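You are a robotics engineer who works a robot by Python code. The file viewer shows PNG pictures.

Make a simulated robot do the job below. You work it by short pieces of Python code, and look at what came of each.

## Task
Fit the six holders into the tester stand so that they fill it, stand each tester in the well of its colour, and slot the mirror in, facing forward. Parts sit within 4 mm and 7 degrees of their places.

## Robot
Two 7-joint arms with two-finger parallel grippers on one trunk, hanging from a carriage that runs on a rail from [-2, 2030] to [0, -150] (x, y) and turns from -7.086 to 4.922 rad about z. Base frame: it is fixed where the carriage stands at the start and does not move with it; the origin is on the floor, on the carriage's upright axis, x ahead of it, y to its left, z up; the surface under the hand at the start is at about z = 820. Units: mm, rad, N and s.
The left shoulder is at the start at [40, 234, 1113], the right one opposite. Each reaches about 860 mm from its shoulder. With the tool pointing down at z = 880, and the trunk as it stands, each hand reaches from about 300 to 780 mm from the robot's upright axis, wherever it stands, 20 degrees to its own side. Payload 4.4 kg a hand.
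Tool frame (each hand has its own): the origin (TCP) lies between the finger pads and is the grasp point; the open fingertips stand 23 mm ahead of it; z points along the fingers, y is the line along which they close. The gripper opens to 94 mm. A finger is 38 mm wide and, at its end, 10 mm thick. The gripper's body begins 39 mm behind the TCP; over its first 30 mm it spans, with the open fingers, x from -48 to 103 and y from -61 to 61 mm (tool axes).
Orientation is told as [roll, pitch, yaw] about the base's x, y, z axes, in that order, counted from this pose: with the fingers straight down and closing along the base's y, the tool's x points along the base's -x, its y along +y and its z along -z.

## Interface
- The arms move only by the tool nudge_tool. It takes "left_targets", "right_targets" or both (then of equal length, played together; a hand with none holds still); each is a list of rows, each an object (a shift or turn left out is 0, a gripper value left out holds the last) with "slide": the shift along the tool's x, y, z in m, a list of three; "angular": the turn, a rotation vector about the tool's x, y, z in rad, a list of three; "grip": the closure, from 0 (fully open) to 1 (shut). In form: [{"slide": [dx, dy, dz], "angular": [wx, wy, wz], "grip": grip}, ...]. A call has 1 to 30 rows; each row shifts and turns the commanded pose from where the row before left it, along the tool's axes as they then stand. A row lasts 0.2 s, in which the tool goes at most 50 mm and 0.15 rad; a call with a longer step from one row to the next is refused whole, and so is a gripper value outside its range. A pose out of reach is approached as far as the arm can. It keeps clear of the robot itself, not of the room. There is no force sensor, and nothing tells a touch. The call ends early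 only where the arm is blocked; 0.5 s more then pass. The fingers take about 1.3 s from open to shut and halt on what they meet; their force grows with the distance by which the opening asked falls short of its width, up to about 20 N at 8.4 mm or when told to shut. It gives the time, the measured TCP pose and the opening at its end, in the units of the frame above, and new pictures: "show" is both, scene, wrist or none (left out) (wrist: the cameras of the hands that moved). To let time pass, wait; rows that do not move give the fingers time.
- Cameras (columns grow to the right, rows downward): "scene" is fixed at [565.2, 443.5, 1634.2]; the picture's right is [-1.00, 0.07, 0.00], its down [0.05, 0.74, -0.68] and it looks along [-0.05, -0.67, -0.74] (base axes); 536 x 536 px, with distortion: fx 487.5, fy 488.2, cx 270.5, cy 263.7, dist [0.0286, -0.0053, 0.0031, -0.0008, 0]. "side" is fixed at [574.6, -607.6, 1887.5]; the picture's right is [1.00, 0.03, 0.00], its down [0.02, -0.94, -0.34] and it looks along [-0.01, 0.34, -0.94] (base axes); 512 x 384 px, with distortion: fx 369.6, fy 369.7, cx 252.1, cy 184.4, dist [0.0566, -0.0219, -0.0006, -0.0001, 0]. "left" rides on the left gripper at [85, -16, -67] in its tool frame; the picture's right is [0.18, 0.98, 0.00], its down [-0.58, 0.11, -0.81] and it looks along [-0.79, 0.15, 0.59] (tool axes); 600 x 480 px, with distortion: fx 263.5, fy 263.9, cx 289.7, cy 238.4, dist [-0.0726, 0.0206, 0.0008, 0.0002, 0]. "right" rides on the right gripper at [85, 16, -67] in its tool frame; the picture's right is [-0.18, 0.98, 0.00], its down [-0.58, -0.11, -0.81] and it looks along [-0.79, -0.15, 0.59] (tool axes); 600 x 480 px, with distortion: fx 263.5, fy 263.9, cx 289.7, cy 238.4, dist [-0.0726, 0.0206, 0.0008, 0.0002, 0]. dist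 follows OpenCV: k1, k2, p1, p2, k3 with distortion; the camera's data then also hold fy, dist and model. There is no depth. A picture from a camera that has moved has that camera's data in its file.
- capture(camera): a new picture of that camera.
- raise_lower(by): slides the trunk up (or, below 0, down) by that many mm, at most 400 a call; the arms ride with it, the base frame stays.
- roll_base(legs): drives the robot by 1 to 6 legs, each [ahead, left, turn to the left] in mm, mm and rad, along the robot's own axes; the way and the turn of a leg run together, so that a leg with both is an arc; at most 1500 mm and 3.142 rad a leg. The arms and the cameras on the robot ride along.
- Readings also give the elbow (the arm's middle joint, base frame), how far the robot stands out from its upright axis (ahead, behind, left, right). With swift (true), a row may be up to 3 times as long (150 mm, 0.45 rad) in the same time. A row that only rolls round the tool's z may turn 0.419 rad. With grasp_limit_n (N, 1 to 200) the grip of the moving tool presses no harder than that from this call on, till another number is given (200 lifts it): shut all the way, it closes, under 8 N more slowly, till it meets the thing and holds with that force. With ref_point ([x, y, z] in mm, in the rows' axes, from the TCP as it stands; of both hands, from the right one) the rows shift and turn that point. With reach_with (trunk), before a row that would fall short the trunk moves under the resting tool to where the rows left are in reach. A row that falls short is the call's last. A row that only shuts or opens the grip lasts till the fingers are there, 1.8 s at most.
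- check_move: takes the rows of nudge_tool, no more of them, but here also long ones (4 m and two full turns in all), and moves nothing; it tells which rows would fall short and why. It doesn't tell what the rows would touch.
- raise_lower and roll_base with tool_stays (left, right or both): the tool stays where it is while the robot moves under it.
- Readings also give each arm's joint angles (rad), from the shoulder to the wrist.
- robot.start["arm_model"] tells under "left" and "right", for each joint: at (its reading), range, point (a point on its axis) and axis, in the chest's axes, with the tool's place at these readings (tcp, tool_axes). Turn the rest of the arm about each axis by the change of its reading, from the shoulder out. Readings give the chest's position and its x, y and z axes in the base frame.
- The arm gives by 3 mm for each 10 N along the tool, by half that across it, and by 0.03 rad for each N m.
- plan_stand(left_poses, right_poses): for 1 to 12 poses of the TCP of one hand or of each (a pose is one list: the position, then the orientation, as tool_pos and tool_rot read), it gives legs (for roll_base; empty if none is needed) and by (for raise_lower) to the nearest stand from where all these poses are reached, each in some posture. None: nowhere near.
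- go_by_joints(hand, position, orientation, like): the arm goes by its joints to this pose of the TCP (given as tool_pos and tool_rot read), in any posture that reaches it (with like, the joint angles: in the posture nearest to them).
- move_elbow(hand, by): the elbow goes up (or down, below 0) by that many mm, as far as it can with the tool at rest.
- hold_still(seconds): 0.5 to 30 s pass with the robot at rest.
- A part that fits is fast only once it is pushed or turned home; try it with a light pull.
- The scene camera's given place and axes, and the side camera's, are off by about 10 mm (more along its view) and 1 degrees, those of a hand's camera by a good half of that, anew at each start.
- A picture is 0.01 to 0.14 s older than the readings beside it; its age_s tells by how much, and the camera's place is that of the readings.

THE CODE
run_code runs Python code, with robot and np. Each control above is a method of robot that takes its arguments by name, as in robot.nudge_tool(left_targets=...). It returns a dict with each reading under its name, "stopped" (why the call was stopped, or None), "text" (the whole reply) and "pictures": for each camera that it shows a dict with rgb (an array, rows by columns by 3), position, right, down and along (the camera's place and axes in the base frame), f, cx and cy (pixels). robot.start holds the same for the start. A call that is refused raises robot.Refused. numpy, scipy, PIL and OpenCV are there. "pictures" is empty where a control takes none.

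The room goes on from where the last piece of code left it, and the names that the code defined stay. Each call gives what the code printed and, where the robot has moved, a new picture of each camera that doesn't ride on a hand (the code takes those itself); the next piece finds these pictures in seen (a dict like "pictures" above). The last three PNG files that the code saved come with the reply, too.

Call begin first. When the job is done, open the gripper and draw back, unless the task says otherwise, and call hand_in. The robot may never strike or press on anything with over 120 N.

Request:
begin()

```text
The code runs in /workdir/runs/start0.
t: 0.0
left_tool_pos: [442.9, 63.5, 1133.1]
left_tool_rot: [0.0, -0.001, 0.0]
left_finger_gap: 94.0
left_joint angles: [1.637, 0.4, -1.119, 1.845, 1.775, -2.011, 1.504]
left_elbow: [396.2, 357.3, 1152.7]
right_tool_pos: [435.7, -452.5, 1170.1]
right_tool_rot: [0.0, 0.0, 0.002]
right_finger_gap: 94.1
right_joint angles: [2.089, 1.241, -1.585, 1.737, 1.831, -2.011, 0.55]
right_elbow: [170.9, -577.4, 1188.3]
trunk travel left (down, up): [-250.0, 520.0]
robot x, y, heading: [-1.3, 1.8, -0.004]
stands out: [493.0, 94.0, 427.0, 647.0]
chest position: [0.3, -0.5, 1113.2]
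chest axes: [[1.0, 0.0, 0.0], [0.0, 1.0, 0.0], [0.0, 0.0, 1.0]]
at 0 s; pictures: scene, side
```

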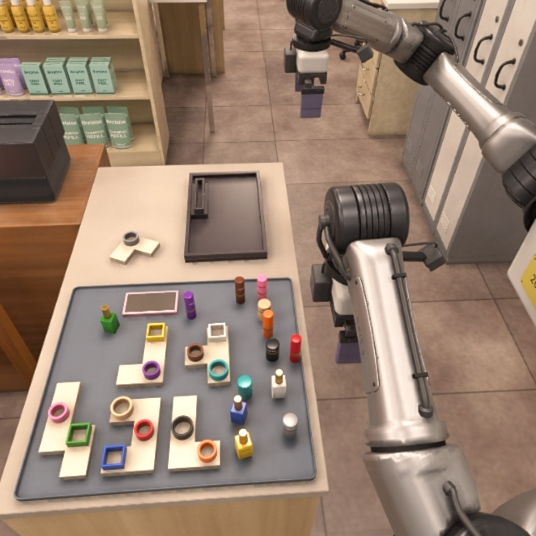

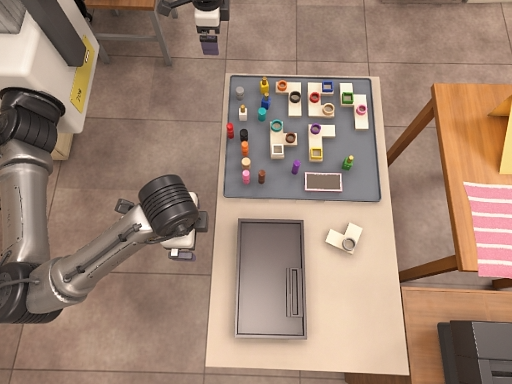

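```python
import cv2, json
from PIL import Image
print(robot.start.keys())
print(robot.start['arm_model'])
for k,v in robot.start['pictures'].items():
    print(k,{a:b for a,b in v.items() if a!='rgb'})
def save(name,rgb,scale=1,crop=None):
    if crop: rgb=rgb[crop[1]:crop[3],crop[0]:crop[2]]
    if scale!=1: rgb=cv2.resize(rgb,None,fx=scale,fy=scale,interpolation=cv2.INTER_CUBIC)
    Image.fromarray(rgb).save(name+'.png')
P0=robot.start['pictures']
save('a',P0['scene']['rgb'],3,(0,150,340,520))
save('b',P0['side']['rgb'],4,(195,60,420,380))
l=robot.capture(camera='left'); r=robot.capture(camera='right')
print(l['text'])
save('c',np.hstack([l['pictures']['left']['rgb'],r['pictures']['right']['rgb']]))
print({a:b for a,b in l['pictures']['left'].items() if a!='rgb'})
```

```text
dict_keys(['stopped', 'text', 't', 'left_tool_pos', 'left_tool_rot', 'left_finger_gap', 'left_joint angles', 'left_elbow', 'right_tool_pos', 'right_tool_rot', 'right_finger_gap', 'right_joint angles', 'right_elbow', 'trunk travel left (down, up)', 'robot x, y, heading', 'stands out', 'chest position', 'chest axes', 'pictures', 'arm_model'])
{'left': {'at': [1.63782, 0.39898, -1.11928, 1.84411, 1.77465, -2.0101, 1.505], 'range': [[-1.15192, 2.96706], [-0.40143, 2.56563], [-2.56563, 2.56563], [0.03491, 2.51327], [-2.86234, 2.86234], [-2.00713, 2.00713], [-3.00197, 3.00197]], 'point': [[40.0, 161.4, 0.0], [40.0, 234.4, 0.0], [143.3, 278.0, 6.9], [394.3, 353.9, 37.5], [430.9, 264.5, 87.5], [444.1, 64.6, 181.5], [444.1, 64.6, 126.5]], 'axis': [[0.0, -1.0, 0.0], [-0.0669, 0.0, 0.9978], [-0.9194, -0.3885, -0.0616], [0.2293, -0.4021, -0.8864], [-0.0595, 0.9032, -0.4251], [-0.9978, -0.0658, 0.0001], [0.0001, -0.0002, 1.0]], 'slides': [False, False, False, False, False, False, False], 'tcp': [444.1, 64.6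, 19.5], 'tool_axes': [[-1.0, 0.0, 0.0001], [0.0, 1.0, 0.0002], [-0.0001, 0.0002, -1.0]]}, 'right': {'at': [2.08951, 1.24163, -1.58441, 1.7359, 1.83033, -2.0101, 0.55013], 'range': [[-1.15192, 2.96706], [-0.40143, 2.56563], [-2.56563, 2.56563], [0.03491, 2.51327], [-2.86234, 2.86234], [-2.00713, 2.00713], [-3.00197, 3.00197]], 'point': [[40.0, -161.4, 0.0], [40.0, -234.3, 0.0], [71.5, -340.7, 18.0], [171.0, -578.6, 74.3], [264.3, -556.8, 125.9], [434.9, -451.8, 219.9], [434.9, -451.8, 164.9]], 'axis': [[0.0, -1.0, 0.0], [0.4958, 0.0, -0.8684], [0.2807, -0.9463, 0.1602], [-0.4846, 0.0044, 0.8747], [0.7711, 0.4743, 0.4248], [0.5235, -0.852, 0.001], [0.0001, -0.0011, -1.0]], 'slides': [False, False, False, False, False, False, False], 'tcp': [434.9, -452.0, 57.9], 'tool_axes': [[-1.0, -0.001, -0.0001], [-0.001, 1.0, -0.0011], [0.0001, -0.0011, -1.0]]}}
scene {'position': array([ 565.2,  443.5, 1634.2]), 'right': array([-0.9973,  0.0732,  0.    ]), 'down': array([ 0.054 ,  0.7351, -0.6758]), 'along': array([-0.0495, -0.674 , -0.737 ]), 'f': 487.5, 'cx': 270.5, 'cy': 263.7, 'fy': 488.2, 'dist': array([ 0.0286, -0.0053,  0.0031, -0.0008,  0.    ]), 'model': 'radial', 'age_s': 0.076}
right {'position': array([ 350.7, -437.3, 1237.8]), 'right': array([ 0.1839,  0.983 , -0.0014]), 'down': array([ 0.5821, -0.1078,  0.8059]), 'along': array([ 0.7921, -0.149 , -0.592 ]), 'f': 263.5, 'cx': 289.7, 'cy': 238.4, 'fy': 263.9, 'dist': array([-0.0726,  0.0206,  0.0008,  0.0002,  0.    ]), 'model': 'radial', 'age_s': 0.042}
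left {'position': array([ 359.2,   49.5, 1198.7]), 'right': array([-1.824e-01,  9.832e-01,  1.000e-04]), 'down': array([0.5813, 0.1078, 0.8066]), 'along': array([ 0.793 ,  0.1473, -0.5911]), 'f': 263.5, 'cx': 289.7, 'cy': 238.4, 'fy': 263.9, 'dist': array([-0.0726,  0.0206,  0.0008,  0.0002,  0.    ]), 'model': 'radial', 'age_s': 0.028}
side {'position': array([ 574.6, -607.6, 1887.5]), 'right': array([0.9997, 0.0262, 0.    ]), 'down': array([ 0.0247, -0.9414, -0.3363]), 'along': array([-0.0088,  0.3362, -0.9417]), 'f': 369.6, 'cx': 252.1, 'cy': 184.4, 'fy': 369.7, 'dist': array([ 0.0566, -0.0219, -0.0006, -0.0001,  0.    ]), 'model': 'radial', 'age_s': 0.101}
taken
{'position': array([ 359.2,   49.5, 1198.7]), 'right': array([-1.824e-01,  9.832e-01,  1.000e-04]), 'down': array([0.5813, 0.1078, 0.8066]), 'along': array([ 0.793 ,  0.1473, -0.5911]), 'f': 263.5, 'cx': 289.7, 'cy': 238.4, 'fy': 263.9, 'dist': array([-0.0726,  0.0206,  0.0008,  0.0002,  0.    ]), 'model': 'radial', 'age_s': 0.028}
at 0 s; pictures: a.png, b.png, c.png
```

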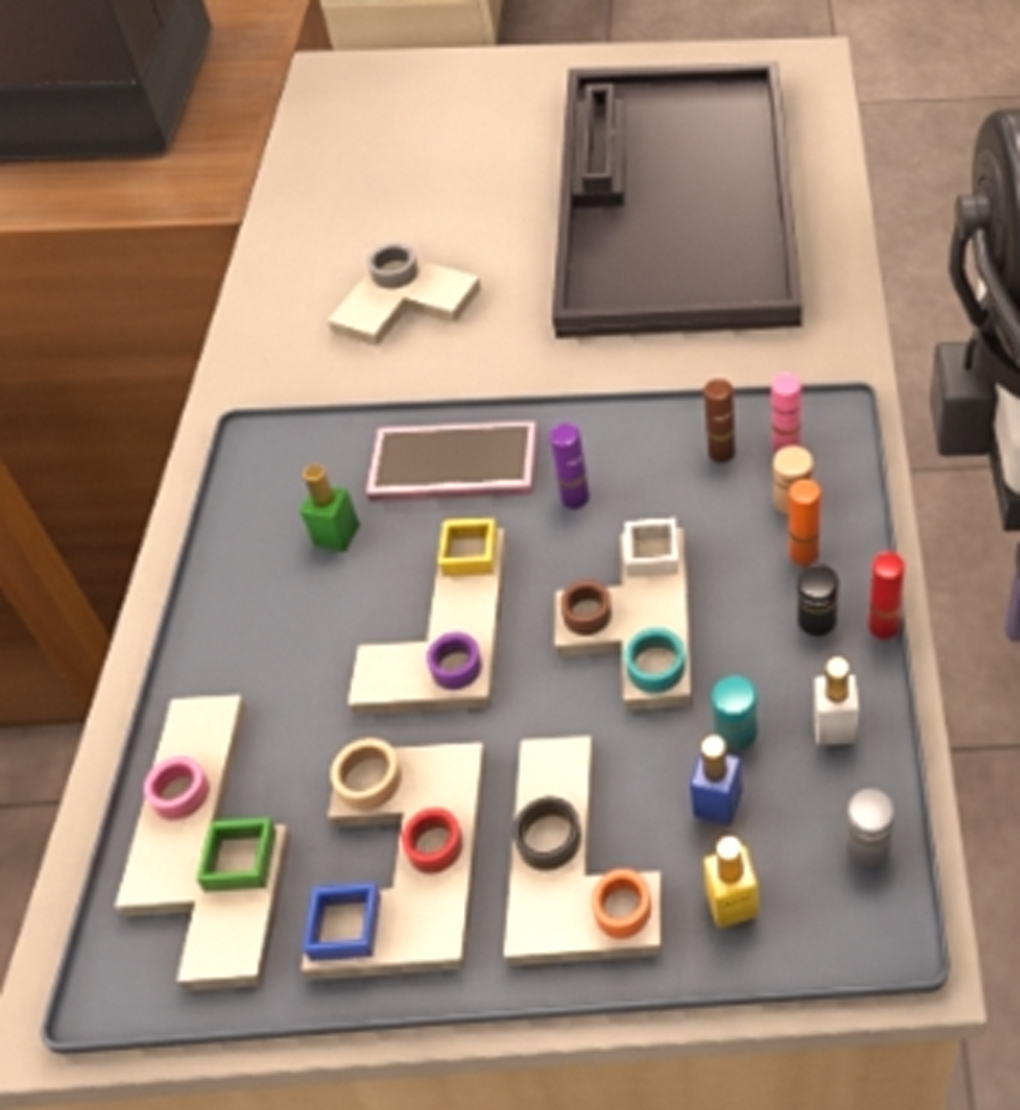

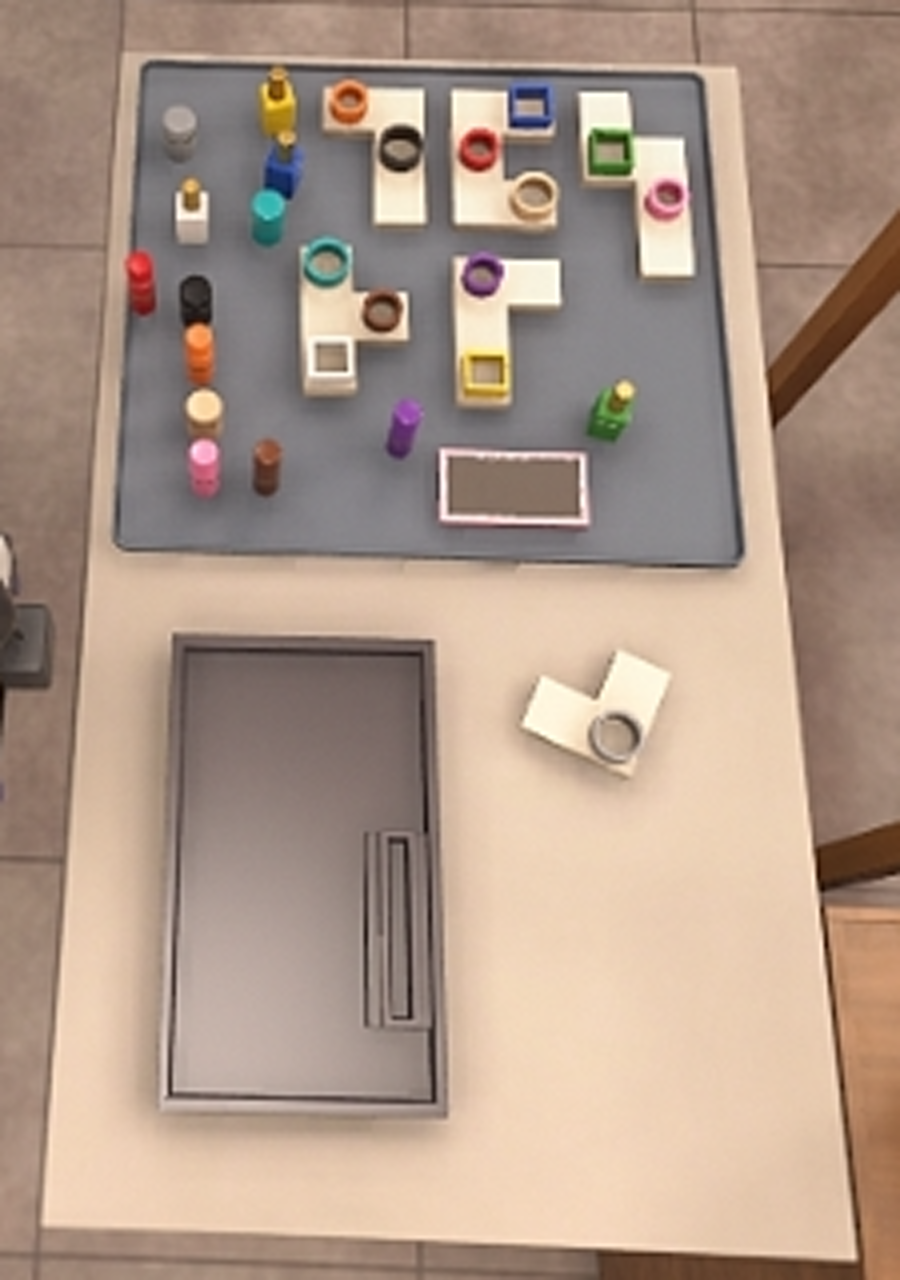

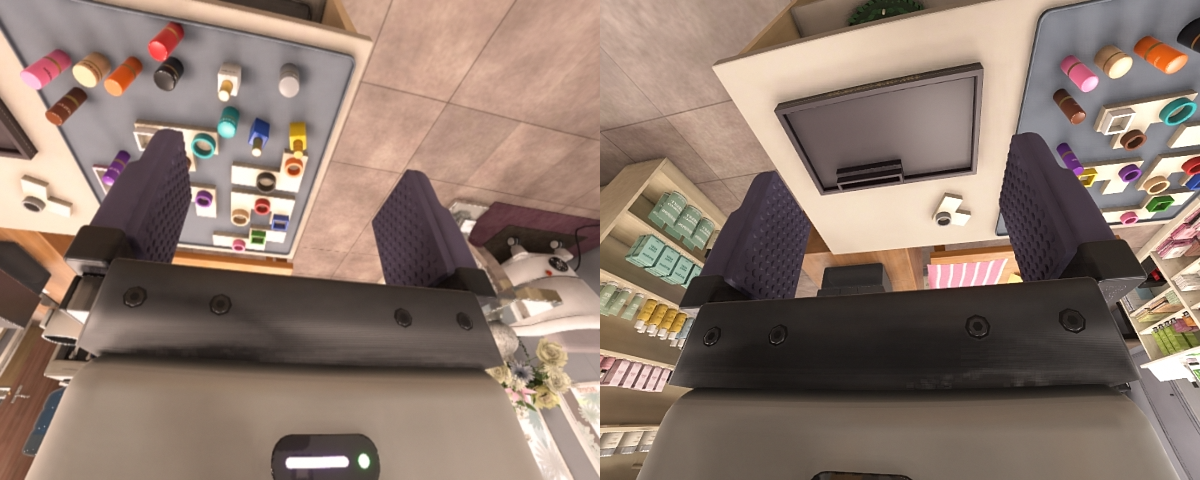

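```python
from scipy.spatial.transform import Rotation as Rot
np.set_printoptions(precision=2,suppress=True,linewidth=160)
def Kof(c): return np.array([[c['f'],0,c['cx']],[0,c['fy'],c['cy']],[0,0,1.]])
def Rc(c):
    M=np.array([c['right'],c['down'],c['along']],float).T
    u,s,vt=np.linalg.svd(M); return u@vt
def rays(c,uv):
    uv=np.array(uv,float).reshape(-1,1,2)
    n=cv2.undistortPointsIter(uv,Kof(c),np.array(c['dist'],float),None,None,(cv2.TERM_CRITERIA_COUNT|cv2.TERM_CRITERIA_EPS,50,1e-9)).reshape(-1,2)
    d=np.c_[n,np.ones(len(n))]@Rc(c).T
    return d/np.linalg.norm(d,axis=1,keepdims=True)
def onz(c,uv,z):
    d=rays(c,uv); p=np.array(c['position'],float)
    return p+d*((z-p[2])/d[:,2])[:,None]
def proj(c,P):
    P=np.array(P,float).reshape(-1,3)
    q=(P-c['position'])@Rc(c)
    x=q[:,0]/q[:,2]; y=q[:,1]/q[:,2]
    k1,k2,p1,p2,k3=c['dist']; r2=x*x+y*y
    f=1+k1*r2+k2*r2*r2+k3*r2**3
    xd=x*f+2*p1*x*y+p2*(r2+2*x*x); yd=y*f+p1*(r2+2*y*y)+2*p2*x*y
    return np.c_[c['f']*xd+c['cx'],c['fy']*yd+c['cy']]
def tri(obs):
    A=np.zeros((3,3));b=np.zeros(3)
    for c,uv in obs:
        d=rays(c,uv)[0]; M=np.eye(3)-np.outer(d,d); A+=M; b+=M@c['position']
    p=np.linalg.solve(A,b)
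    return p,[np.linalg.norm(proj(c,p)[0]-uv) for c,uv in obs]
sc=lambda u,v:np.array([(u+.5)/3-.5,(v+.5)/3-.5+150])
sd=lambda u,v:np.array([(u+.5)/4-.5+195,(v+.5)/4-.5+60])
pairs={'tableNR':((848,38),(42,1225)),'tableFR':((295,52),(858,1260)),'tableNL':((986,1022),(123,53)),
'standNR':((777,65),(160,1108)),'standFR':((569,70),(447,1112)),'standFL':((555,320),(435,641)),'standNL':((801,310),(173,633)),
'gray':((393,262),(616,737)),'yellow':((468,540),(485,372)),'purple':((454,655),(482,272)),'white':((652,540),(331,356)),'brown':((585,600),(382,310)),'teal':((654,655),(327,260)),
'pink':((176,783),(666,198)),'green':((237,848),(610,150)),'beige':((364,768),(534,195)),'red':((432,835),(479,148)),'blue':((342,918),(531,104)),'black':((547,828),(401,146)),'orange':((622,898),(348,99)),
'mirror1':((378,426),(589,526)),'mirror2':((535,423),(440,522)),'mirror3':((533,487),(441,449)),'mirror4':((368,494),(588,453)),
'tred':((887,563),(139,264)),'tgray':((870,806),(179,120)),'tgreen':((315,472),(624,389)),'tyellow':((729,848),(277,77))}
for k,(a,b) in pairs.items():
    p,e=tri([(P0['scene'],sc(*a)),(P0['side'],sd(*b))]); print(k,p,np.array(e))
```

```text
tableNR [ 448.34 -731.09  784.35] [1.41 1.55]
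tableFR [ 978.63 -733.79  796.13] [3.06 3.34]
tableNL [457.25 184.98 807.49] [2.62 1.22]
standNR [ 523.19 -656.89  811.57] [2.15 2.23]
standFR [ 713.36 -653.86  819.36] [2.37 2.43]
standFL [ 711.74 -335.48  823.9 ] [3.12 2.4 ]
standNL [ 521.13 -333.43  821.63] [1.78 1.38]
gray [ 839.5  -403.82  828.72] [2.7  2.19]
yellow [ 754.36 -124.91  840.42] [2.67 1.67]
purple [754.68 -38.96 841.86] [2.63 1.51]
white [ 634.8  -114.47  841.81] [2.81 1.76]
brown [675.95 -73.07 840.19] [2.32 1.39]
teal [632.41 -30.02 840.61] [2.41 1.39]
pink [904.65  31.09 840.78] [2.57 1.34]
green [861.83  73.67 842.65] [2.66 1.33]
beige [798.81  31.33 841.96] [2.56 1.35]
red [755.77  74.53 841.49] [2.7  1.37]
blue [799.22 116.9  841.56] [3.06 1.47]
black [692.15  75.46 841.19] [2.73 1.39]
orange [649.04 118.62 842.43] [2.6  1.27]
mirror1 [ 831.67 -242.5   821.75] [2.7  1.89]
mirror2 [ 720.49 -240.26  817.06] [2.34 1.64]
mirror3 [ 720.26 -181.32  819.14] [3.4  2.26]
mirror4 [ 832.68 -183.04  820.98] [3.64 2.4 ]
tred [486.58 -58.93 880.92] [2.22 1.34]
tgray [511.    84.64 858.66] [2.54 1.31]
tgreen [ 847.85 -156.09  882.38] [3.2  2.06]
tyellow [589.31 111.93 879.97] [2.66 1.31]
at 0 s; pictures: none, as the robot has not moved
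```

```python
import time, pickle
R0=np.diag([-1.,1,-1])
def Rrpy(rpy): return Rot.from_euler('xyz',rpy).as_matrix()@R0
def rpyR(R): return Rot.from_matrix(R@R0).as_euler('xyz')
def Rz(a): return Rot.from_euler('z',a).as_matrix()
def Ry(a): return Rot.from_euler('y',a).as_matrix()
def Rx(a): return Rot.from_euler('x',a).as_matrix()
rad=np.radians; deg=np.degrees
S=dict(robot.start)
def upd(r):
    for k,v in r.items():
        if k not in('pictures',): S[k]=v
    if r.get('stopped'): print('STOPPED:',r['stopped'])
    return r
def pose(h): return np.array(S[h+'_tool_pos'],float),Rrpy(S[h+'_tool_rot'])
AM=robot.start['arm_model']
def fk(h,q,full=False):
    m=AM[h]; R=np.eye(3); t=np.zeros(3); pts=[];axs=[]
    for i in range(7):
        a=np.array(m['axis'][i]);a=a/np.linalg.norm(a); p=np.array(m['point'][i])
        pts.append(R@p+t); axs.append(R@a)
        Ri=Rot.from_rotvec(a*(q[i]-m['at'][i])).as_matrix()
        t=R@(p-Ri@p)+t; R=R@Ri
    P=R@np.array(m['tcp'])+t; RR=R@np.array(m['tool_axes']).T
    return (P,RR,np.array(pts),np.array(axs)) if full else (P,RR)
def ik(h,P,R,q0,chest=None,head=None,it=100):
    if chest is None: chest=np.array(S['chest position']); C=np.array(S['chest axes']).T
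    else: C=Rz(head)
    Pt=C.T@(np.array(P)-chest); Rt=C.T@R
    rg=np.array(AM[h]['range']); q=np.clip(np.array(q0,float),rg[:,0],rg[:,1])
    for _ in range(it):
        p,r,pts,axs=fk(h,q,True)
        e=np.r_[(Pt-p)/300,Rot.from_matrix(Rt@r.T).as_rotvec()]
        if np.linalg.norm(e)<1e-4: break
        J=np.vstack([np.cross(axs,p-pts).T/300,axs.T])
        act=np.ones(7)
        for k in range(3):
            Ja=J*act; dq=Ja.T@np.linalg.solve(Ja@Ja.T+1e-3*np.eye(6),e)
            bad=((q<=rg[:,0]+1e-6)&(dq<0))|((q>=rg[:,1]-1e-6)&(dq>0))
            if not bad.any(): break
            act[bad]=0
        dq*=min(1,0.3/max(1e-9,np.abs(dq).max()))
        q=np.clip(q+dq,rg[:,0],rg[:,1])
    return q,np.linalg.norm(e)
def mkrows(p0,Ra,p1,Rb,step=40,astep=0.12,grip=None,n=None):
    rv=Rot.from_matrix(Ra.T@Rb).as_rotvec(); d=np.array(p1,float)-p0
    if n is None: n=max(1,int(np.ceil(np.linalg.norm(d)/step-1e-9)),int(np.ceil(np.linalg.norm(rv)/astep-1e-9)))
    rows=[];R=Ra.copy(); dR=Rot.from_rotvec(rv/n).as_matrix()
    for i in range(n):
        row={'slide':(R.T@d/n/1000).tolist(),'angular':(rv/n).tolist()}
        if grip is not None: row['grip']=grip
        rows.append(row); R=R@dR
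    return rows
def chk(h,p1,R1):
    p,R=pose(h)
    return robot.check_move(**{h+'_targets':mkrows(p,R,p1,R1,step=100,astep=.3)})['text']
print(chk('right',[600,-450,1000],Rrpy([0,0,0])))
print(chk('right',[860,-200,850],Rrpy([0,0,0])))
print(robot.plan_stand(right_poses=[[905,31,850,0,0,0],[600,-600,850,0,0,0]])['text'])
print(robot.plan_stand(left_poses=[[905,31,850,0,0,0],[600,-600,850,0,0,0]])['text'])
```

```text
every row is in reach
right hand would fall short: row 5, 6 (row 5: the arm is stretched; short by 65.0 mm and 0.0 rad; no clear posture reaches the last pose from here; with reach_with the robot looks for a place from which the rows are in reach)
legs: None
by: None
legs: None
by: None
at 0 s; pictures: scene, side
```

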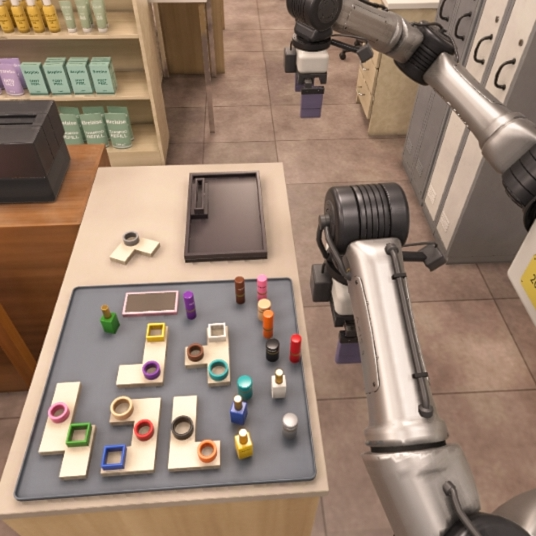

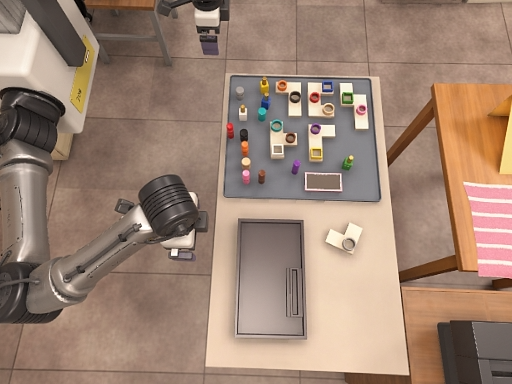

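```python
CMD={'left':[np.array([444.1,64.6,1132.7]),Rrpy([0,0,0])],'right':[np.array([434.9,-452.0,1171.0]),Rrpy([0,0,0.001])]}
LOG=[]
def dev(h):
    p,R=pose(h); return p-CMD[h][0],Rot.from_matrix(R@CMD[h][1].T).as_rotvec()
def sync(h):
    p,R=pose(h); CMD[h]=[p,R]
def goto(h,p=None,R=None,step=40,astep=0.12,grip=None,quiet=False,check=True,n=None,**kw):
    p0,Ra=CMD[h]
    p=p0.copy() if p is None else np.array(p,float)
    R=Ra if R is None else R
    rows=mkrows(p0,Ra,p,R,step,astep,grip,n)
    if check:
        t=robot.check_move(**{h+'_targets':rows if len(rows)<=30 else mkrows(p0,Ra,p,R,n=30)})['text']
        if 'every row is in reach' not in t: raise RuntimeError('CHECK: '+t)
    for i in range(0,len(rows),30):
        r=upd(robot.nudge_tool(**{h+'_targets':rows[i:i+30]},**kw))
        if r['stopped']:
            sync(h); print(r['text']); raise RuntimeError('stopped')
    CMD[h]=[p,R]
    d,w=dev(h); LOG.append((h,p.copy(),R.copy(),d,w,S[h+'_joint angles']))
    if not quiet or np.linalg.norm(d)>4: print(h,'at',np.array(S[h+'_tool_pos']),'dev',d,'rot dev(mrad)',np.round(w*1000),'gap',S[h+'_finger_gap'],'q',np.array(S[h+'_joint angles']))
    return r
VIEWS=[]
def cap(h,tag=''):
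    r=robot.capture(camera=h); c=dict(r['pictures'][h])
    c.update(h=h,tag=tag,tcp=pose(h),cmd=(CMD[h][0].copy(),CMD[h][1].copy()),q=list(S[h+'_joint angles']),chest=(S['chest position'],S['chest axes']),gap=S[h+'_finger_gap'],i=len(VIEWS))
    VIEWS.append(c); return c
goto('left',[400,200,1133],Rrpy([0,0,rad(75)]))
a=cap('left','room')
goto('right',[600,-480,1000],Rrpy([0,0,0]))
b=cap('right','stand')
save('a',a['rgb'],1.5); save('b',b['rgb'],2)
print(S['text'])
```

```text
left at [ 400.2  199.7 1133. ] dev [ 0.2 -0.3  0. ] rot dev(mrad) [-2.  1.  4.] gap 94.0 q [ 1.94  0.85 -1.45  2.1   1.99 -1.78  2.62]
right at [ 598.5 -481.4  997.8] dev [-1.5 -1.4 -2.2] rot dev(mrad) [0. 2. 0.] gap 94.1 q [ 1.7   0.97 -1.67  1.21  1.63 -1.61  0.23]
t: 4.4
left_tool_pos: [400.1, 199.3, 1133.5]
left_tool_rot: [0.0, 0.001, 1.308]
left_finger_gap: 94.0
left_joint angles: [1.934, 0.855, -1.45, 2.105, 1.984, -1.778, 2.616]
left_elbow: [290.2, 495.8, 1213.6]
right_tool_pos: [598.5, -481.4, 997.8]
right_tool_rot: [0.0, 0.002, 0.0]
right_finger_gap: 94.1
right_joint angles: [1.703, 0.97, -1.665, 1.208, 1.634, -1.613, 0.234]
right_elbow: [278.7, -526.6, 1145.3]
right joints allow a turn about the tool's z of: [2.793, -3.142]
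trunk travel left (down, up): [-250.0, 520.0]
robot x, y, heading: [-1.3, 1.8, -0.004]
stands out: [647.0, 94.0, 566.0, 595.0]
chest position: [0.3, -0.2, 1114.3]
chest axes: [[1.0, -0.0001, -0.0002], [0.0001, 1.0, -0.0002], [0.0002, 0.0002, 1.0]]
at 4 s; pictures: scene, side, a.png, b.png
```

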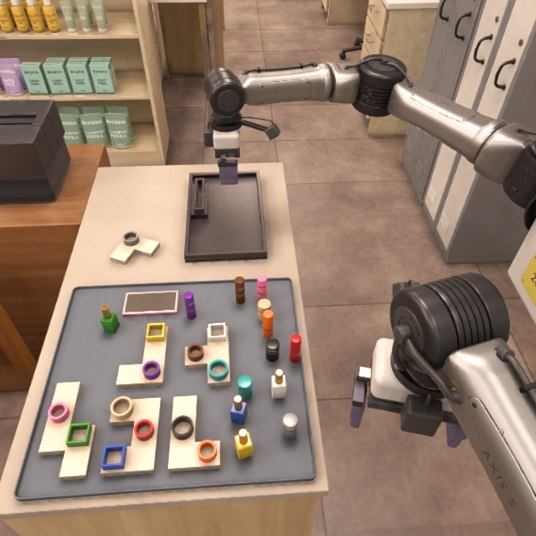

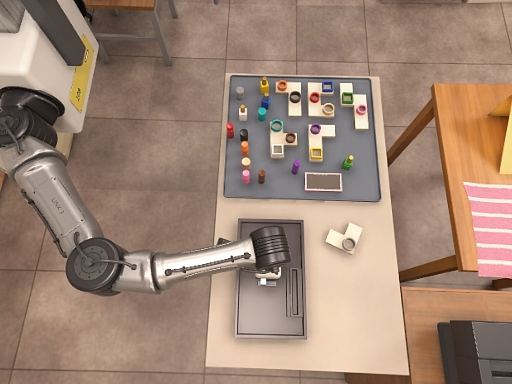

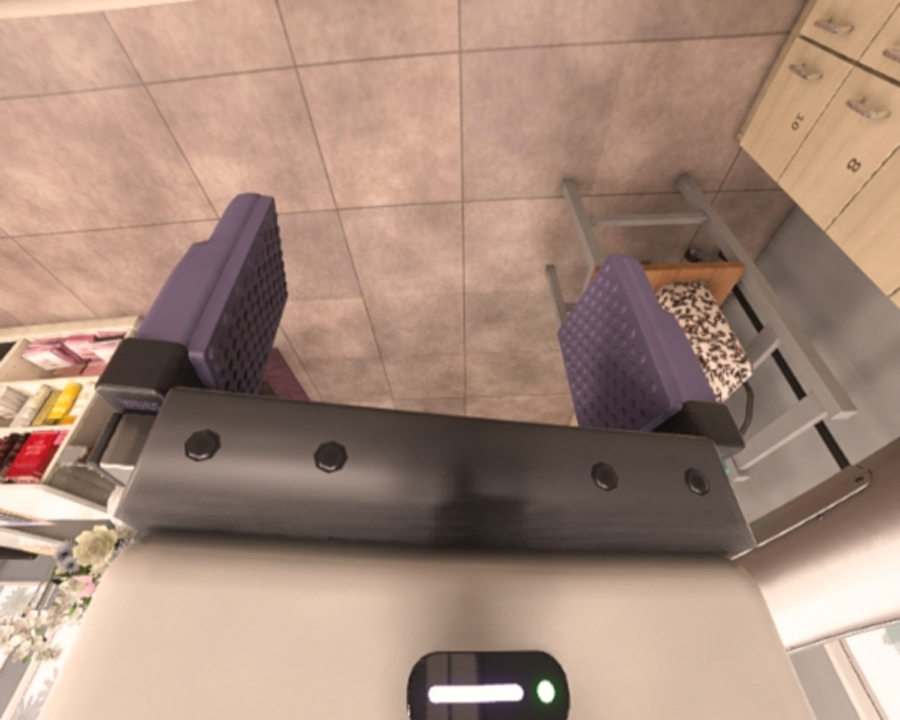

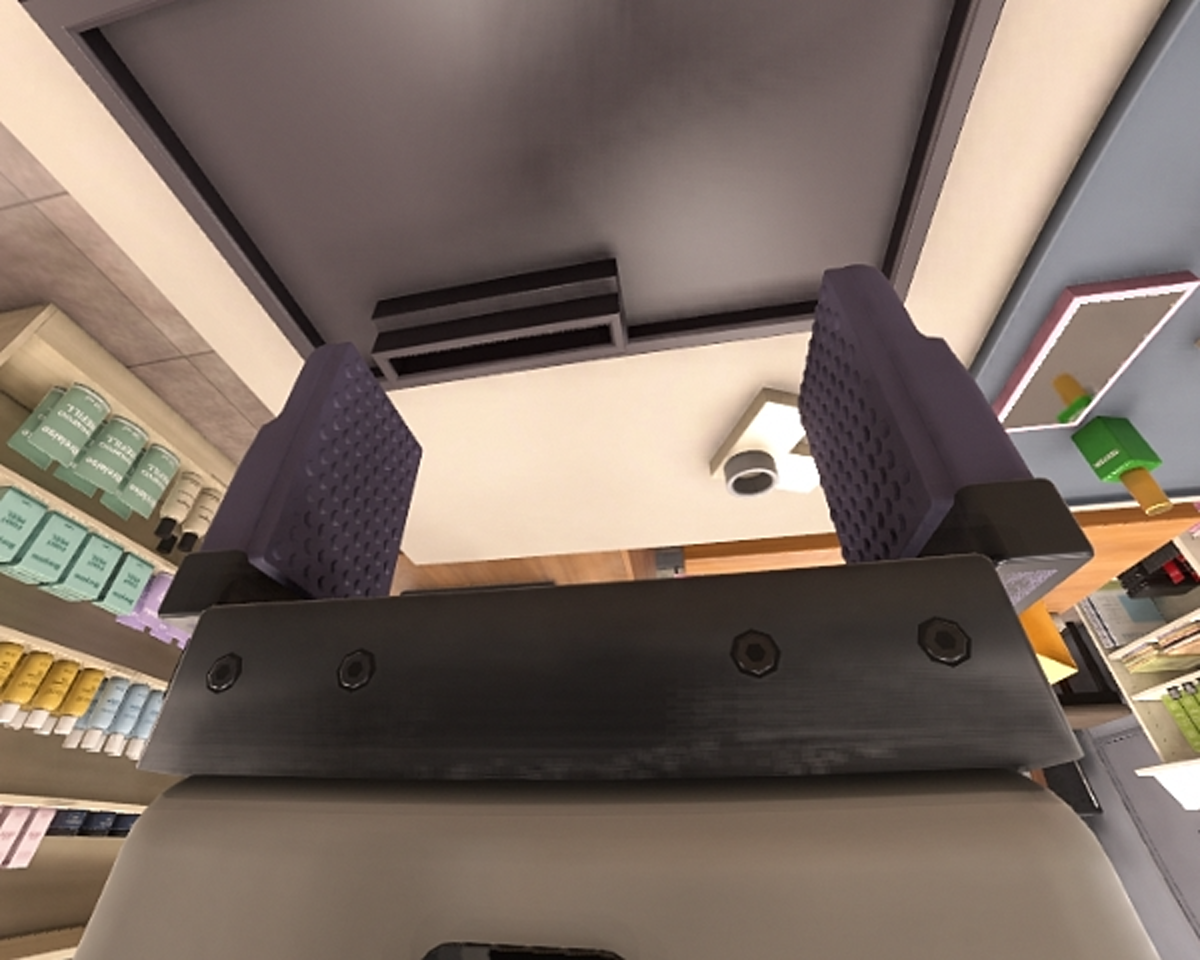

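```python
PIECES={'A':{(0,2):'orange',(1,2):None,(1,1):'black',(1,0):None},
'B':{(0,0):None,(0,1):'red',(0,2):None,(1,2):'blue',(1,0):'beige'},
'C':{(0,3):None,(0,2):'green',(1,2):None,(1,1):'pink',(1,0):None},
'D':{(0,2):'teal',(0,1):None,(0,0):'white',(1,1):'brown'},
'E':{(0,2):'purple',(1,2):None,(0,1):None,(0,0):'yellow'},
'F':{(0,0):'gray',(1,0):None,(0,1):None}}
free={(x,y) for x in range(4) for y in range(7)}-{(3,1),(3,2),(3,3)}
def rotc(c,k):
    x,y=c
    for _ in range(k): x,y=-y,x
    return x,y
sols=[]
def solve(free,left,cur):
    if not left: sols.append(dict(cur)); return
    t=min(free)
    for n in left:
        for k in range(4):
            cs={rotc(c,k):v for c,v in PIECES[n].items()}
            m=min(cs); cs={(c[0]-m[0]+t[0],c[1]-m[1]+t[1]):v for c,v in cs.items()}
            if set(cs)<=free:
                cur[n]=(k,cs); solve(free-set(cs),[a for a in left if a!=n],cur); del cur[n]
solve(free,list(PIECES),{})
for s in sols:
    print({n:s[n][0] for n in sorted(s)})
    for y in range(6,-1,-1):
        print(' '.join(next((('%s:%-7s'%(n,s[n][1][(x,y)] or '')) for n in s if (x,y) in s[n][1]),'#########') for x in range(4)))
print('locker corner',onz(a,[(740/1.5,135/1.5),(805/1.5,10/1.5),(683/1.5,178/1.5),(568/1.5,183/1.5)],0))
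print('locker scene',onz(P0['scene'],[(448,262),(402,160)],0))
q=S['right_joint angles']
for head,y0,zc in [(45,0,1113),(45,50,1050),(55,0,1113),(55,0,1050),(60,0,1050),(70,-50,1050),(50,50,1080)]:
    out=[]
    for P in [(862,74,850),(862,74,930),(905,31,850),(550,-630,850),(690,-630,930),(487,-59,870),(511,85,870),(840,-404,840)]:
        qq,e=ik('right',P,Rrpy([0,0,0]),q,np.array([0,y0,zc]),rad(head)); out.append((round(e*300),round(qq[3],2),round(qq[6],1)))
    print(head,y0,zc,[(a_,float(b_),float(c_)) for a_,b_,c_ in out])
```

```text
{'A': 2, 'B': 3, 'C': 2, 'D': 1, 'E': 2, 'F': 3}
B:        B:red     B:        E:yellow 
B:beige   C:        B:blue    E:       
A:        C:pink    E:        E:purple 
A:black   C:        C:green   #########
A:        A:orange  C:        #########
F:gray    F:        D:brown   #########
F:        D:teal    D:        D:white  
locker corner [[-479.45  685.79    0.  ]
 [-476.95  398.77    0.  ]
 [-362.37  817.84    0.  ]
 [  10.91  818.31    0.  ]]
locker scene [[ -351.12 -1003.42     0.  ]
 [ -342.52 -1788.14     0.  ]]
45 0 1113 [(6, 0.09, 0.4), (0, 0.32, 0.5), (37, 0.03, 0.2), (0, 1.19, -0.3), (0, 0.38, -0.6), (0, 2.4, 1.7), (0, 2.13, 1.8), (5, 0.25, -0.3)]
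45 50 1050 [(0, 0.59, 0.6), (0, 0.58, 0.5), (21, 0.03, 0.2), (0, 0.96, -0.5), (29, 0.18, -0.8), (0, 2.46, 1.5), (0, 2.25, 1.7), (54, 0.03, -0.5)]
55 0 1113 [(0, 0.71, 0.6), (0, 0.79, 0.7), (8, 0.39, 0.4), (0, 1.08, -0.4), (12, 0.11, -0.8), (0, 2.49, 1.6), (0, 2.26, 1.8), (0, 0.18, -0.4)]
55 0 1050 [(0, 0.78, 0.7), (0, 0.78, 0.7), (1, 0.18, 0.3), (0, 1.12, -0.4), (8, 0.17, -0.8), (3, 2.51, 1.6), (0, 2.28, 1.8), (0, 0.46, -0.2)]
60 0 1050 [(0, 0.89, 0.7), (0, 0.89, 0.7), (0, 0.52, 0.4), (0, 1.04, -0.6), (19, 0.31, -0.9), (12, 2.51, 1.5), (0, 2.34, 1.8), (0, 0.43, -0.3)]
70 -50 1050 [(0, 0.95, 0.8), (0, 0.95, 0.8), (0, 0.65, 0.5), (0, 1.13, -0.8), (3, 0.12, -0.8), (21, 2.51, 1.6), (0, 2.35, 1.9), (0, 0.65, -0.1)]
50 50 1080 [(0, 0.74, 0.6), (0, 0.77, 0.6), (11, 0.11, 0.2), (0, 0.87, -0.6), (34, 0.24, -0.9), (0, 2.49, 1.5), (0, 2.3, 1.8), (23, 0.26, -0.5)]
at 4 s; pictures: none, as the robot has not moved
```

```python
goto('left',[380,230,1133],Rrpy([0,0,rad(20)]))
goto('right',[520,-450,1060],Rrpy([0,0,-rad(40)]))
r=upd(robot.roll_base(legs=[[0,-25,0],[0,0,rad(55)]]))
print(r['text'])
```

```text
left at [ 379.7  230.1 1132.6] dev [-0.3  0.1 -0.4] rot dev(mrad) [-3. -0. -4.] gap 94.0 q [ 1.91  0.95 -1.4   2.17  2.   -1.82  1.64]
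right at [ 519.9 -450.  1059.9] dev [-0.1  0.  -0.1] rot dev(mrad) [-4. -0. -2.] gap 94.1 q [ 1.85  1.14 -1.66  1.59  1.69 -1.74  1.16]
t: 11.5
left_tool_pos: [26.1, 419.2, 1131.7]
left_tool_rot: [-0.003, -0.002, 1.316]
left_finger_gap: 94.0
left_joint angles: [1.911, 0.955, -1.395, 2.171, 1.998, -1.82, 1.639]
left_elbow: [-277.6, 489.3, 1203.8]
right_tool_pos: [665.9, 146.4, 1059.6]
right_tool_rot: [-0.003, -0.002, 0.264]
right_finger_gap: 94.1
right_joint angles: [1.85, 1.14, -1.655, 1.587, 1.688, -1.742, 1.152]
right_elbow: [588.7, -165.0, 1161.0]
trunk travel left (down, up): [-252.0, 518.0]
robot x, y, heading: [3.0, -25.8, 0.971]
stands out: [574.0, 94.0, 592.0, 630.0]
chest position: [0.6, -25.3, 1114.8]
chest axes: [[0.5688, 0.8224, 0.0], [-0.8224, 0.5688, -0.0002], [-0.0001, 0.0002, 1.0]]
at 12 s; pictures: scene, side
```

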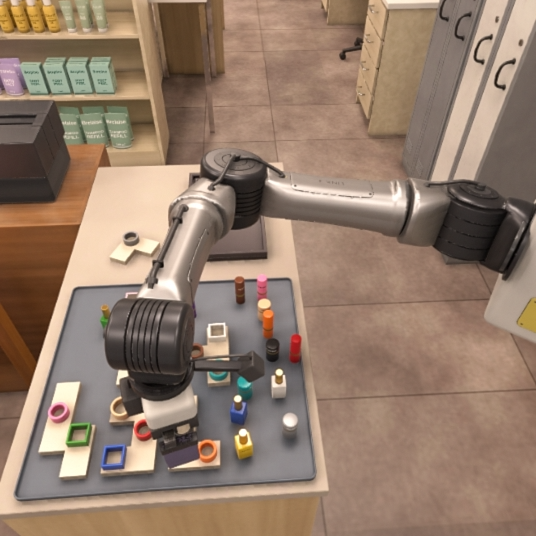

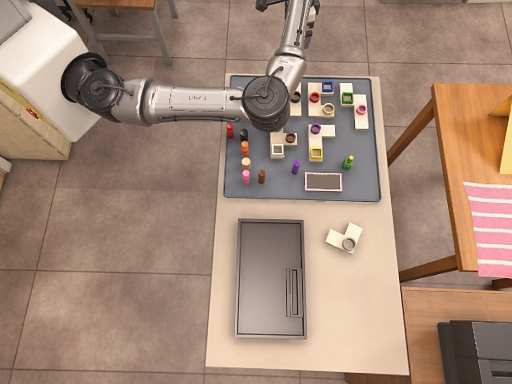

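```python
H=np.arctan2(.8224,.5688)
for h in CMD:
    CMD[h]=[Rz(H)@CMD[h][0]+np.array([0.3,-25.5,0]),Rz(H)@CMD[h][1]]
    print(h,dev(h))
YAW={'right':H-rad(40),'left':H+rad(20)}
TILT={'right':(0,0),'left':(0,0)}
def mv(p=None,yaw=None,pitch=0,roll=0,h='right',step=40,astep=0.13,quiet=True,grip=None,check=True,**kw):
    """yaw in degrees, unwrapped; interpolates euler angles"""
    p0,Ra=CMD[h]; p=p0.copy() if p is None else np.array(p,float)
    y0=YAW[h]; y1=y0 if yaw is None else rad(yaw)
    e0=np.array([TILT[h][0],TILT[h][1],y0]); e1=np.array([rad(roll),rad(pitch),y1])
    n=max(1,int(np.ceil(np.linalg.norm(p-p0)/step-1e-9)),int(np.ceil(np.linalg.norm(e1-e0)/astep-1e-9)))
    def build(n):
        rows=[];pp,RR=p0,Ra
        for i in range(1,n+1):
            pn=p0+(p-p0)*i/n; Rn=Rrpy(e0+(e1-e0)*i/n)
            rows+=mkrows(pp,RR,pn,Rn,grip=grip,n=1); pp,RR=pn,Rn
        return rows
    rows=build(n)
    if check:
        t=robot.check_move(**{h+'_targets':build(min(n,30))})['text']
        if 'every row is in reach' not in t: raise RuntimeError('CHECK: '+t)
    for i in range(0,n,30):
        r=upd(robot.nudge_tool(**{h+'_targets':rows[i:i+30]},**kw))
        if r['stopped']:
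            sync(h); e=rpyR(CMD[h][1]); ym=e0[2]+(e1[2]-e0[2])*min(1,(i+15)/n)
            YAW[h]=e[2]+2*np.pi*round((ym-e[2])/2/np.pi); TILT[h]=(e[0],e[1]); print(r['text']); raise RuntimeError('stopped')
    CMD[h]=[p,Rrpy(e1)]; YAW[h]=y1; TILT[h]=(e1[0],e1[1])
    d,w=dev(h); LOG.append((h,p.copy(),Rrpy(e1),d,w,S[h+'_joint angles']))
    if not quiet or np.linalg.norm(d)>4: print(h,'at',np.array(S[h+'_tool_pos']),'yaw %.1f'%deg(y1),'dev',d,'rot dev',np.round(w*1000),'gap',S[h+'_finger_gap'],'q',np.array(S[h+'_joint angles']),'chest z',S['chest position'][2])
    return r
ims=[]
for p,y,pt in [((680,60,1020),15,0),((760,40,1000),0,0),((680,-80,1000),0,0),((720,-20,1020),90,0),((700,20,1020),180,0),((700,20,1020),180,30)]:
    mv(p,y,pt,quiet=False); c=cap('right','survey'); ims.append(c['rgb'][:320])
save('a',np.vstack([np.hstack(ims[0:2]),np.hstack(ims[2:4]),np.hstack(ims[4:6])]),1.3)
```

```text
left (array([-1.19,  1.34, -1.3 ]), array([ 0., -0.,  0.]))
right (array([-0.3,  0.2, -0.4]), array([-0., -0., -0.]))
right at [ 678.8   62.1 1022. ] yaw 15.0 dev [-1.2  2.1  2. ] rot dev [ 2. -3. -5.] gap 94.1 q [ 1.8   1.36 -1.65  1.73  1.64 -1.71  1.07] chest z 1114.8
right at [759.8  40.2 999.9] yaw 0.0 dev [-0.2  0.2 -0.1] rot dev [ 2. -3. -4.] gap 94.1 q [ 1.74  1.33 -1.65  1.43  1.6  -1.66  1.07] chest z 1114.8
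right at [ 679.3  -80.7 1001.9] yaw 0.0 dev [-0.7 -0.7  1.9] rot dev [ 1. -8.  0.] gap 94.1 q [ 1.74  1.71 -1.57  1.87  1.59 -1.74  1.13] chest z 1110.5
right at [ 719.5  -18.9 1018.4] yaw 90.0 dev [-0.5  1.1 -1.6] rot dev [ 2. -4.  2.] gap 94.1 q [ 1.66  1.51 -1.47  1.67  1.59 -1.76 -0.45] chest z 1110.6
right at [ 699.    21.7 1019.4] yaw 180.0 dev [-1.   1.7 -0.6] rot dev [-3. -6.  2.] gap 94.1 q [ 1.58  1.44 -1.39  1.71  1.59 -1.76 -1.92] chest z 1115.4
right at [ 699.    21.9 1019. ] yaw 180.0 dev [-1.   1.9 -1. ] rot dev [ 2. -2. -6.] gap 94.1 q [ 1.53  1.52 -1.4   2.01  1.1  -1.62 -1.72] chest z 1115.4
at 22 s; pictures: scene, side, a.png
```

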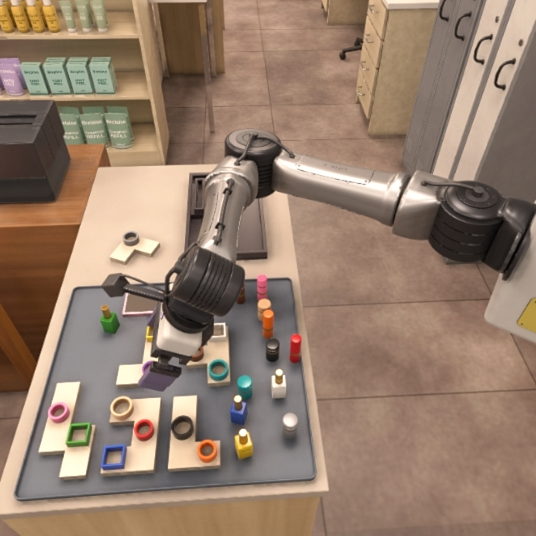

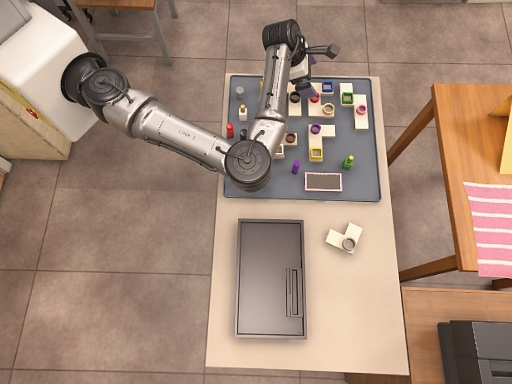

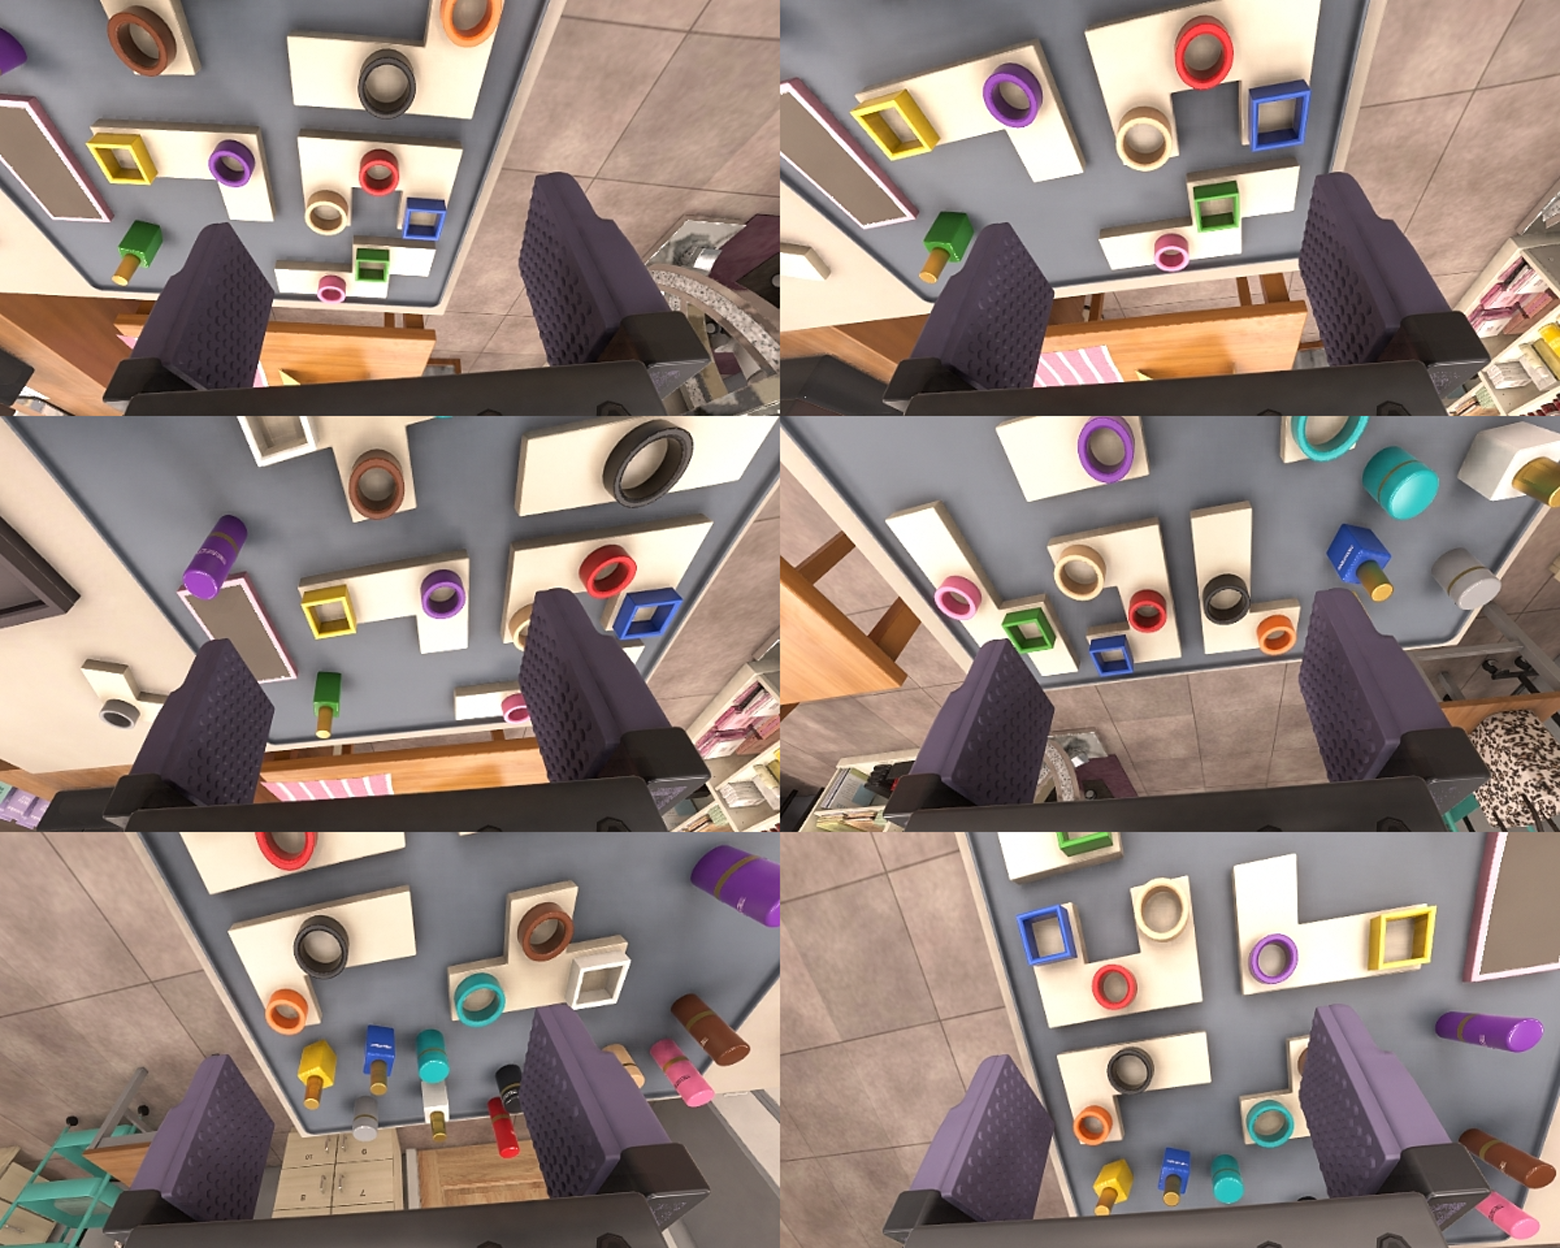

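```python
ims=[]
pl=[((780,40,980),180,0),((800,40,980),135,0),((780,-40,980),90,0),((820,0,980),45,0),((800,60,980),0,0),((800,60,980),-50,0),((700,40,980),-60,0),((620,40,980),0,0),((600,-80,980),0,0),((560,-60,1000),30,0),((560,-100,1000),90,0),((580,20,1000),90,0),
((580,60,1000),180,0),((580,-60,1000),180,0),((580,-160,1000),180,0),((600,-100,1040),180,30),((600,40,1040),180,30),((720,-120,1000),180,0)]
for p,y,pt in pl:
    try:
        mv(p,y,pt); c=cap('right','survey'); ims.append(c['rgb'][:320])
    except RuntimeError as e: print(p,y,e)
def sheet(name,ims,cols=3,scale=1):
    ims=list(ims)
    while len(ims)%cols: ims.append(np.zeros_like(ims[0]))
    save(name,np.vstack([np.hstack(ims[i:i+cols]) for i in range(0,len(ims),cols)]),scale)
sheet('a',ims[:9]); sheet('b',ims[9:])
print(len(VIEWS),S['right_joint angles'],S['chest position'])
```

```text
right at [ 598.9   43.7 1038.7] yaw 180.0 dev [-1.1  3.7 -1.3] rot dev [-3. -4. -7.] gap 94.1 q [ 1.23  1.44 -0.98  2.28  1.17 -1.88 -1.47] chest z 1113.7
26 [1.145, 1.763, -1.091, 1.719, 1.656, -1.621, -2.199] [-0.4, -24.3, 1111.3]
at 52 s; pictures: scene, side, a.png, b.png
```

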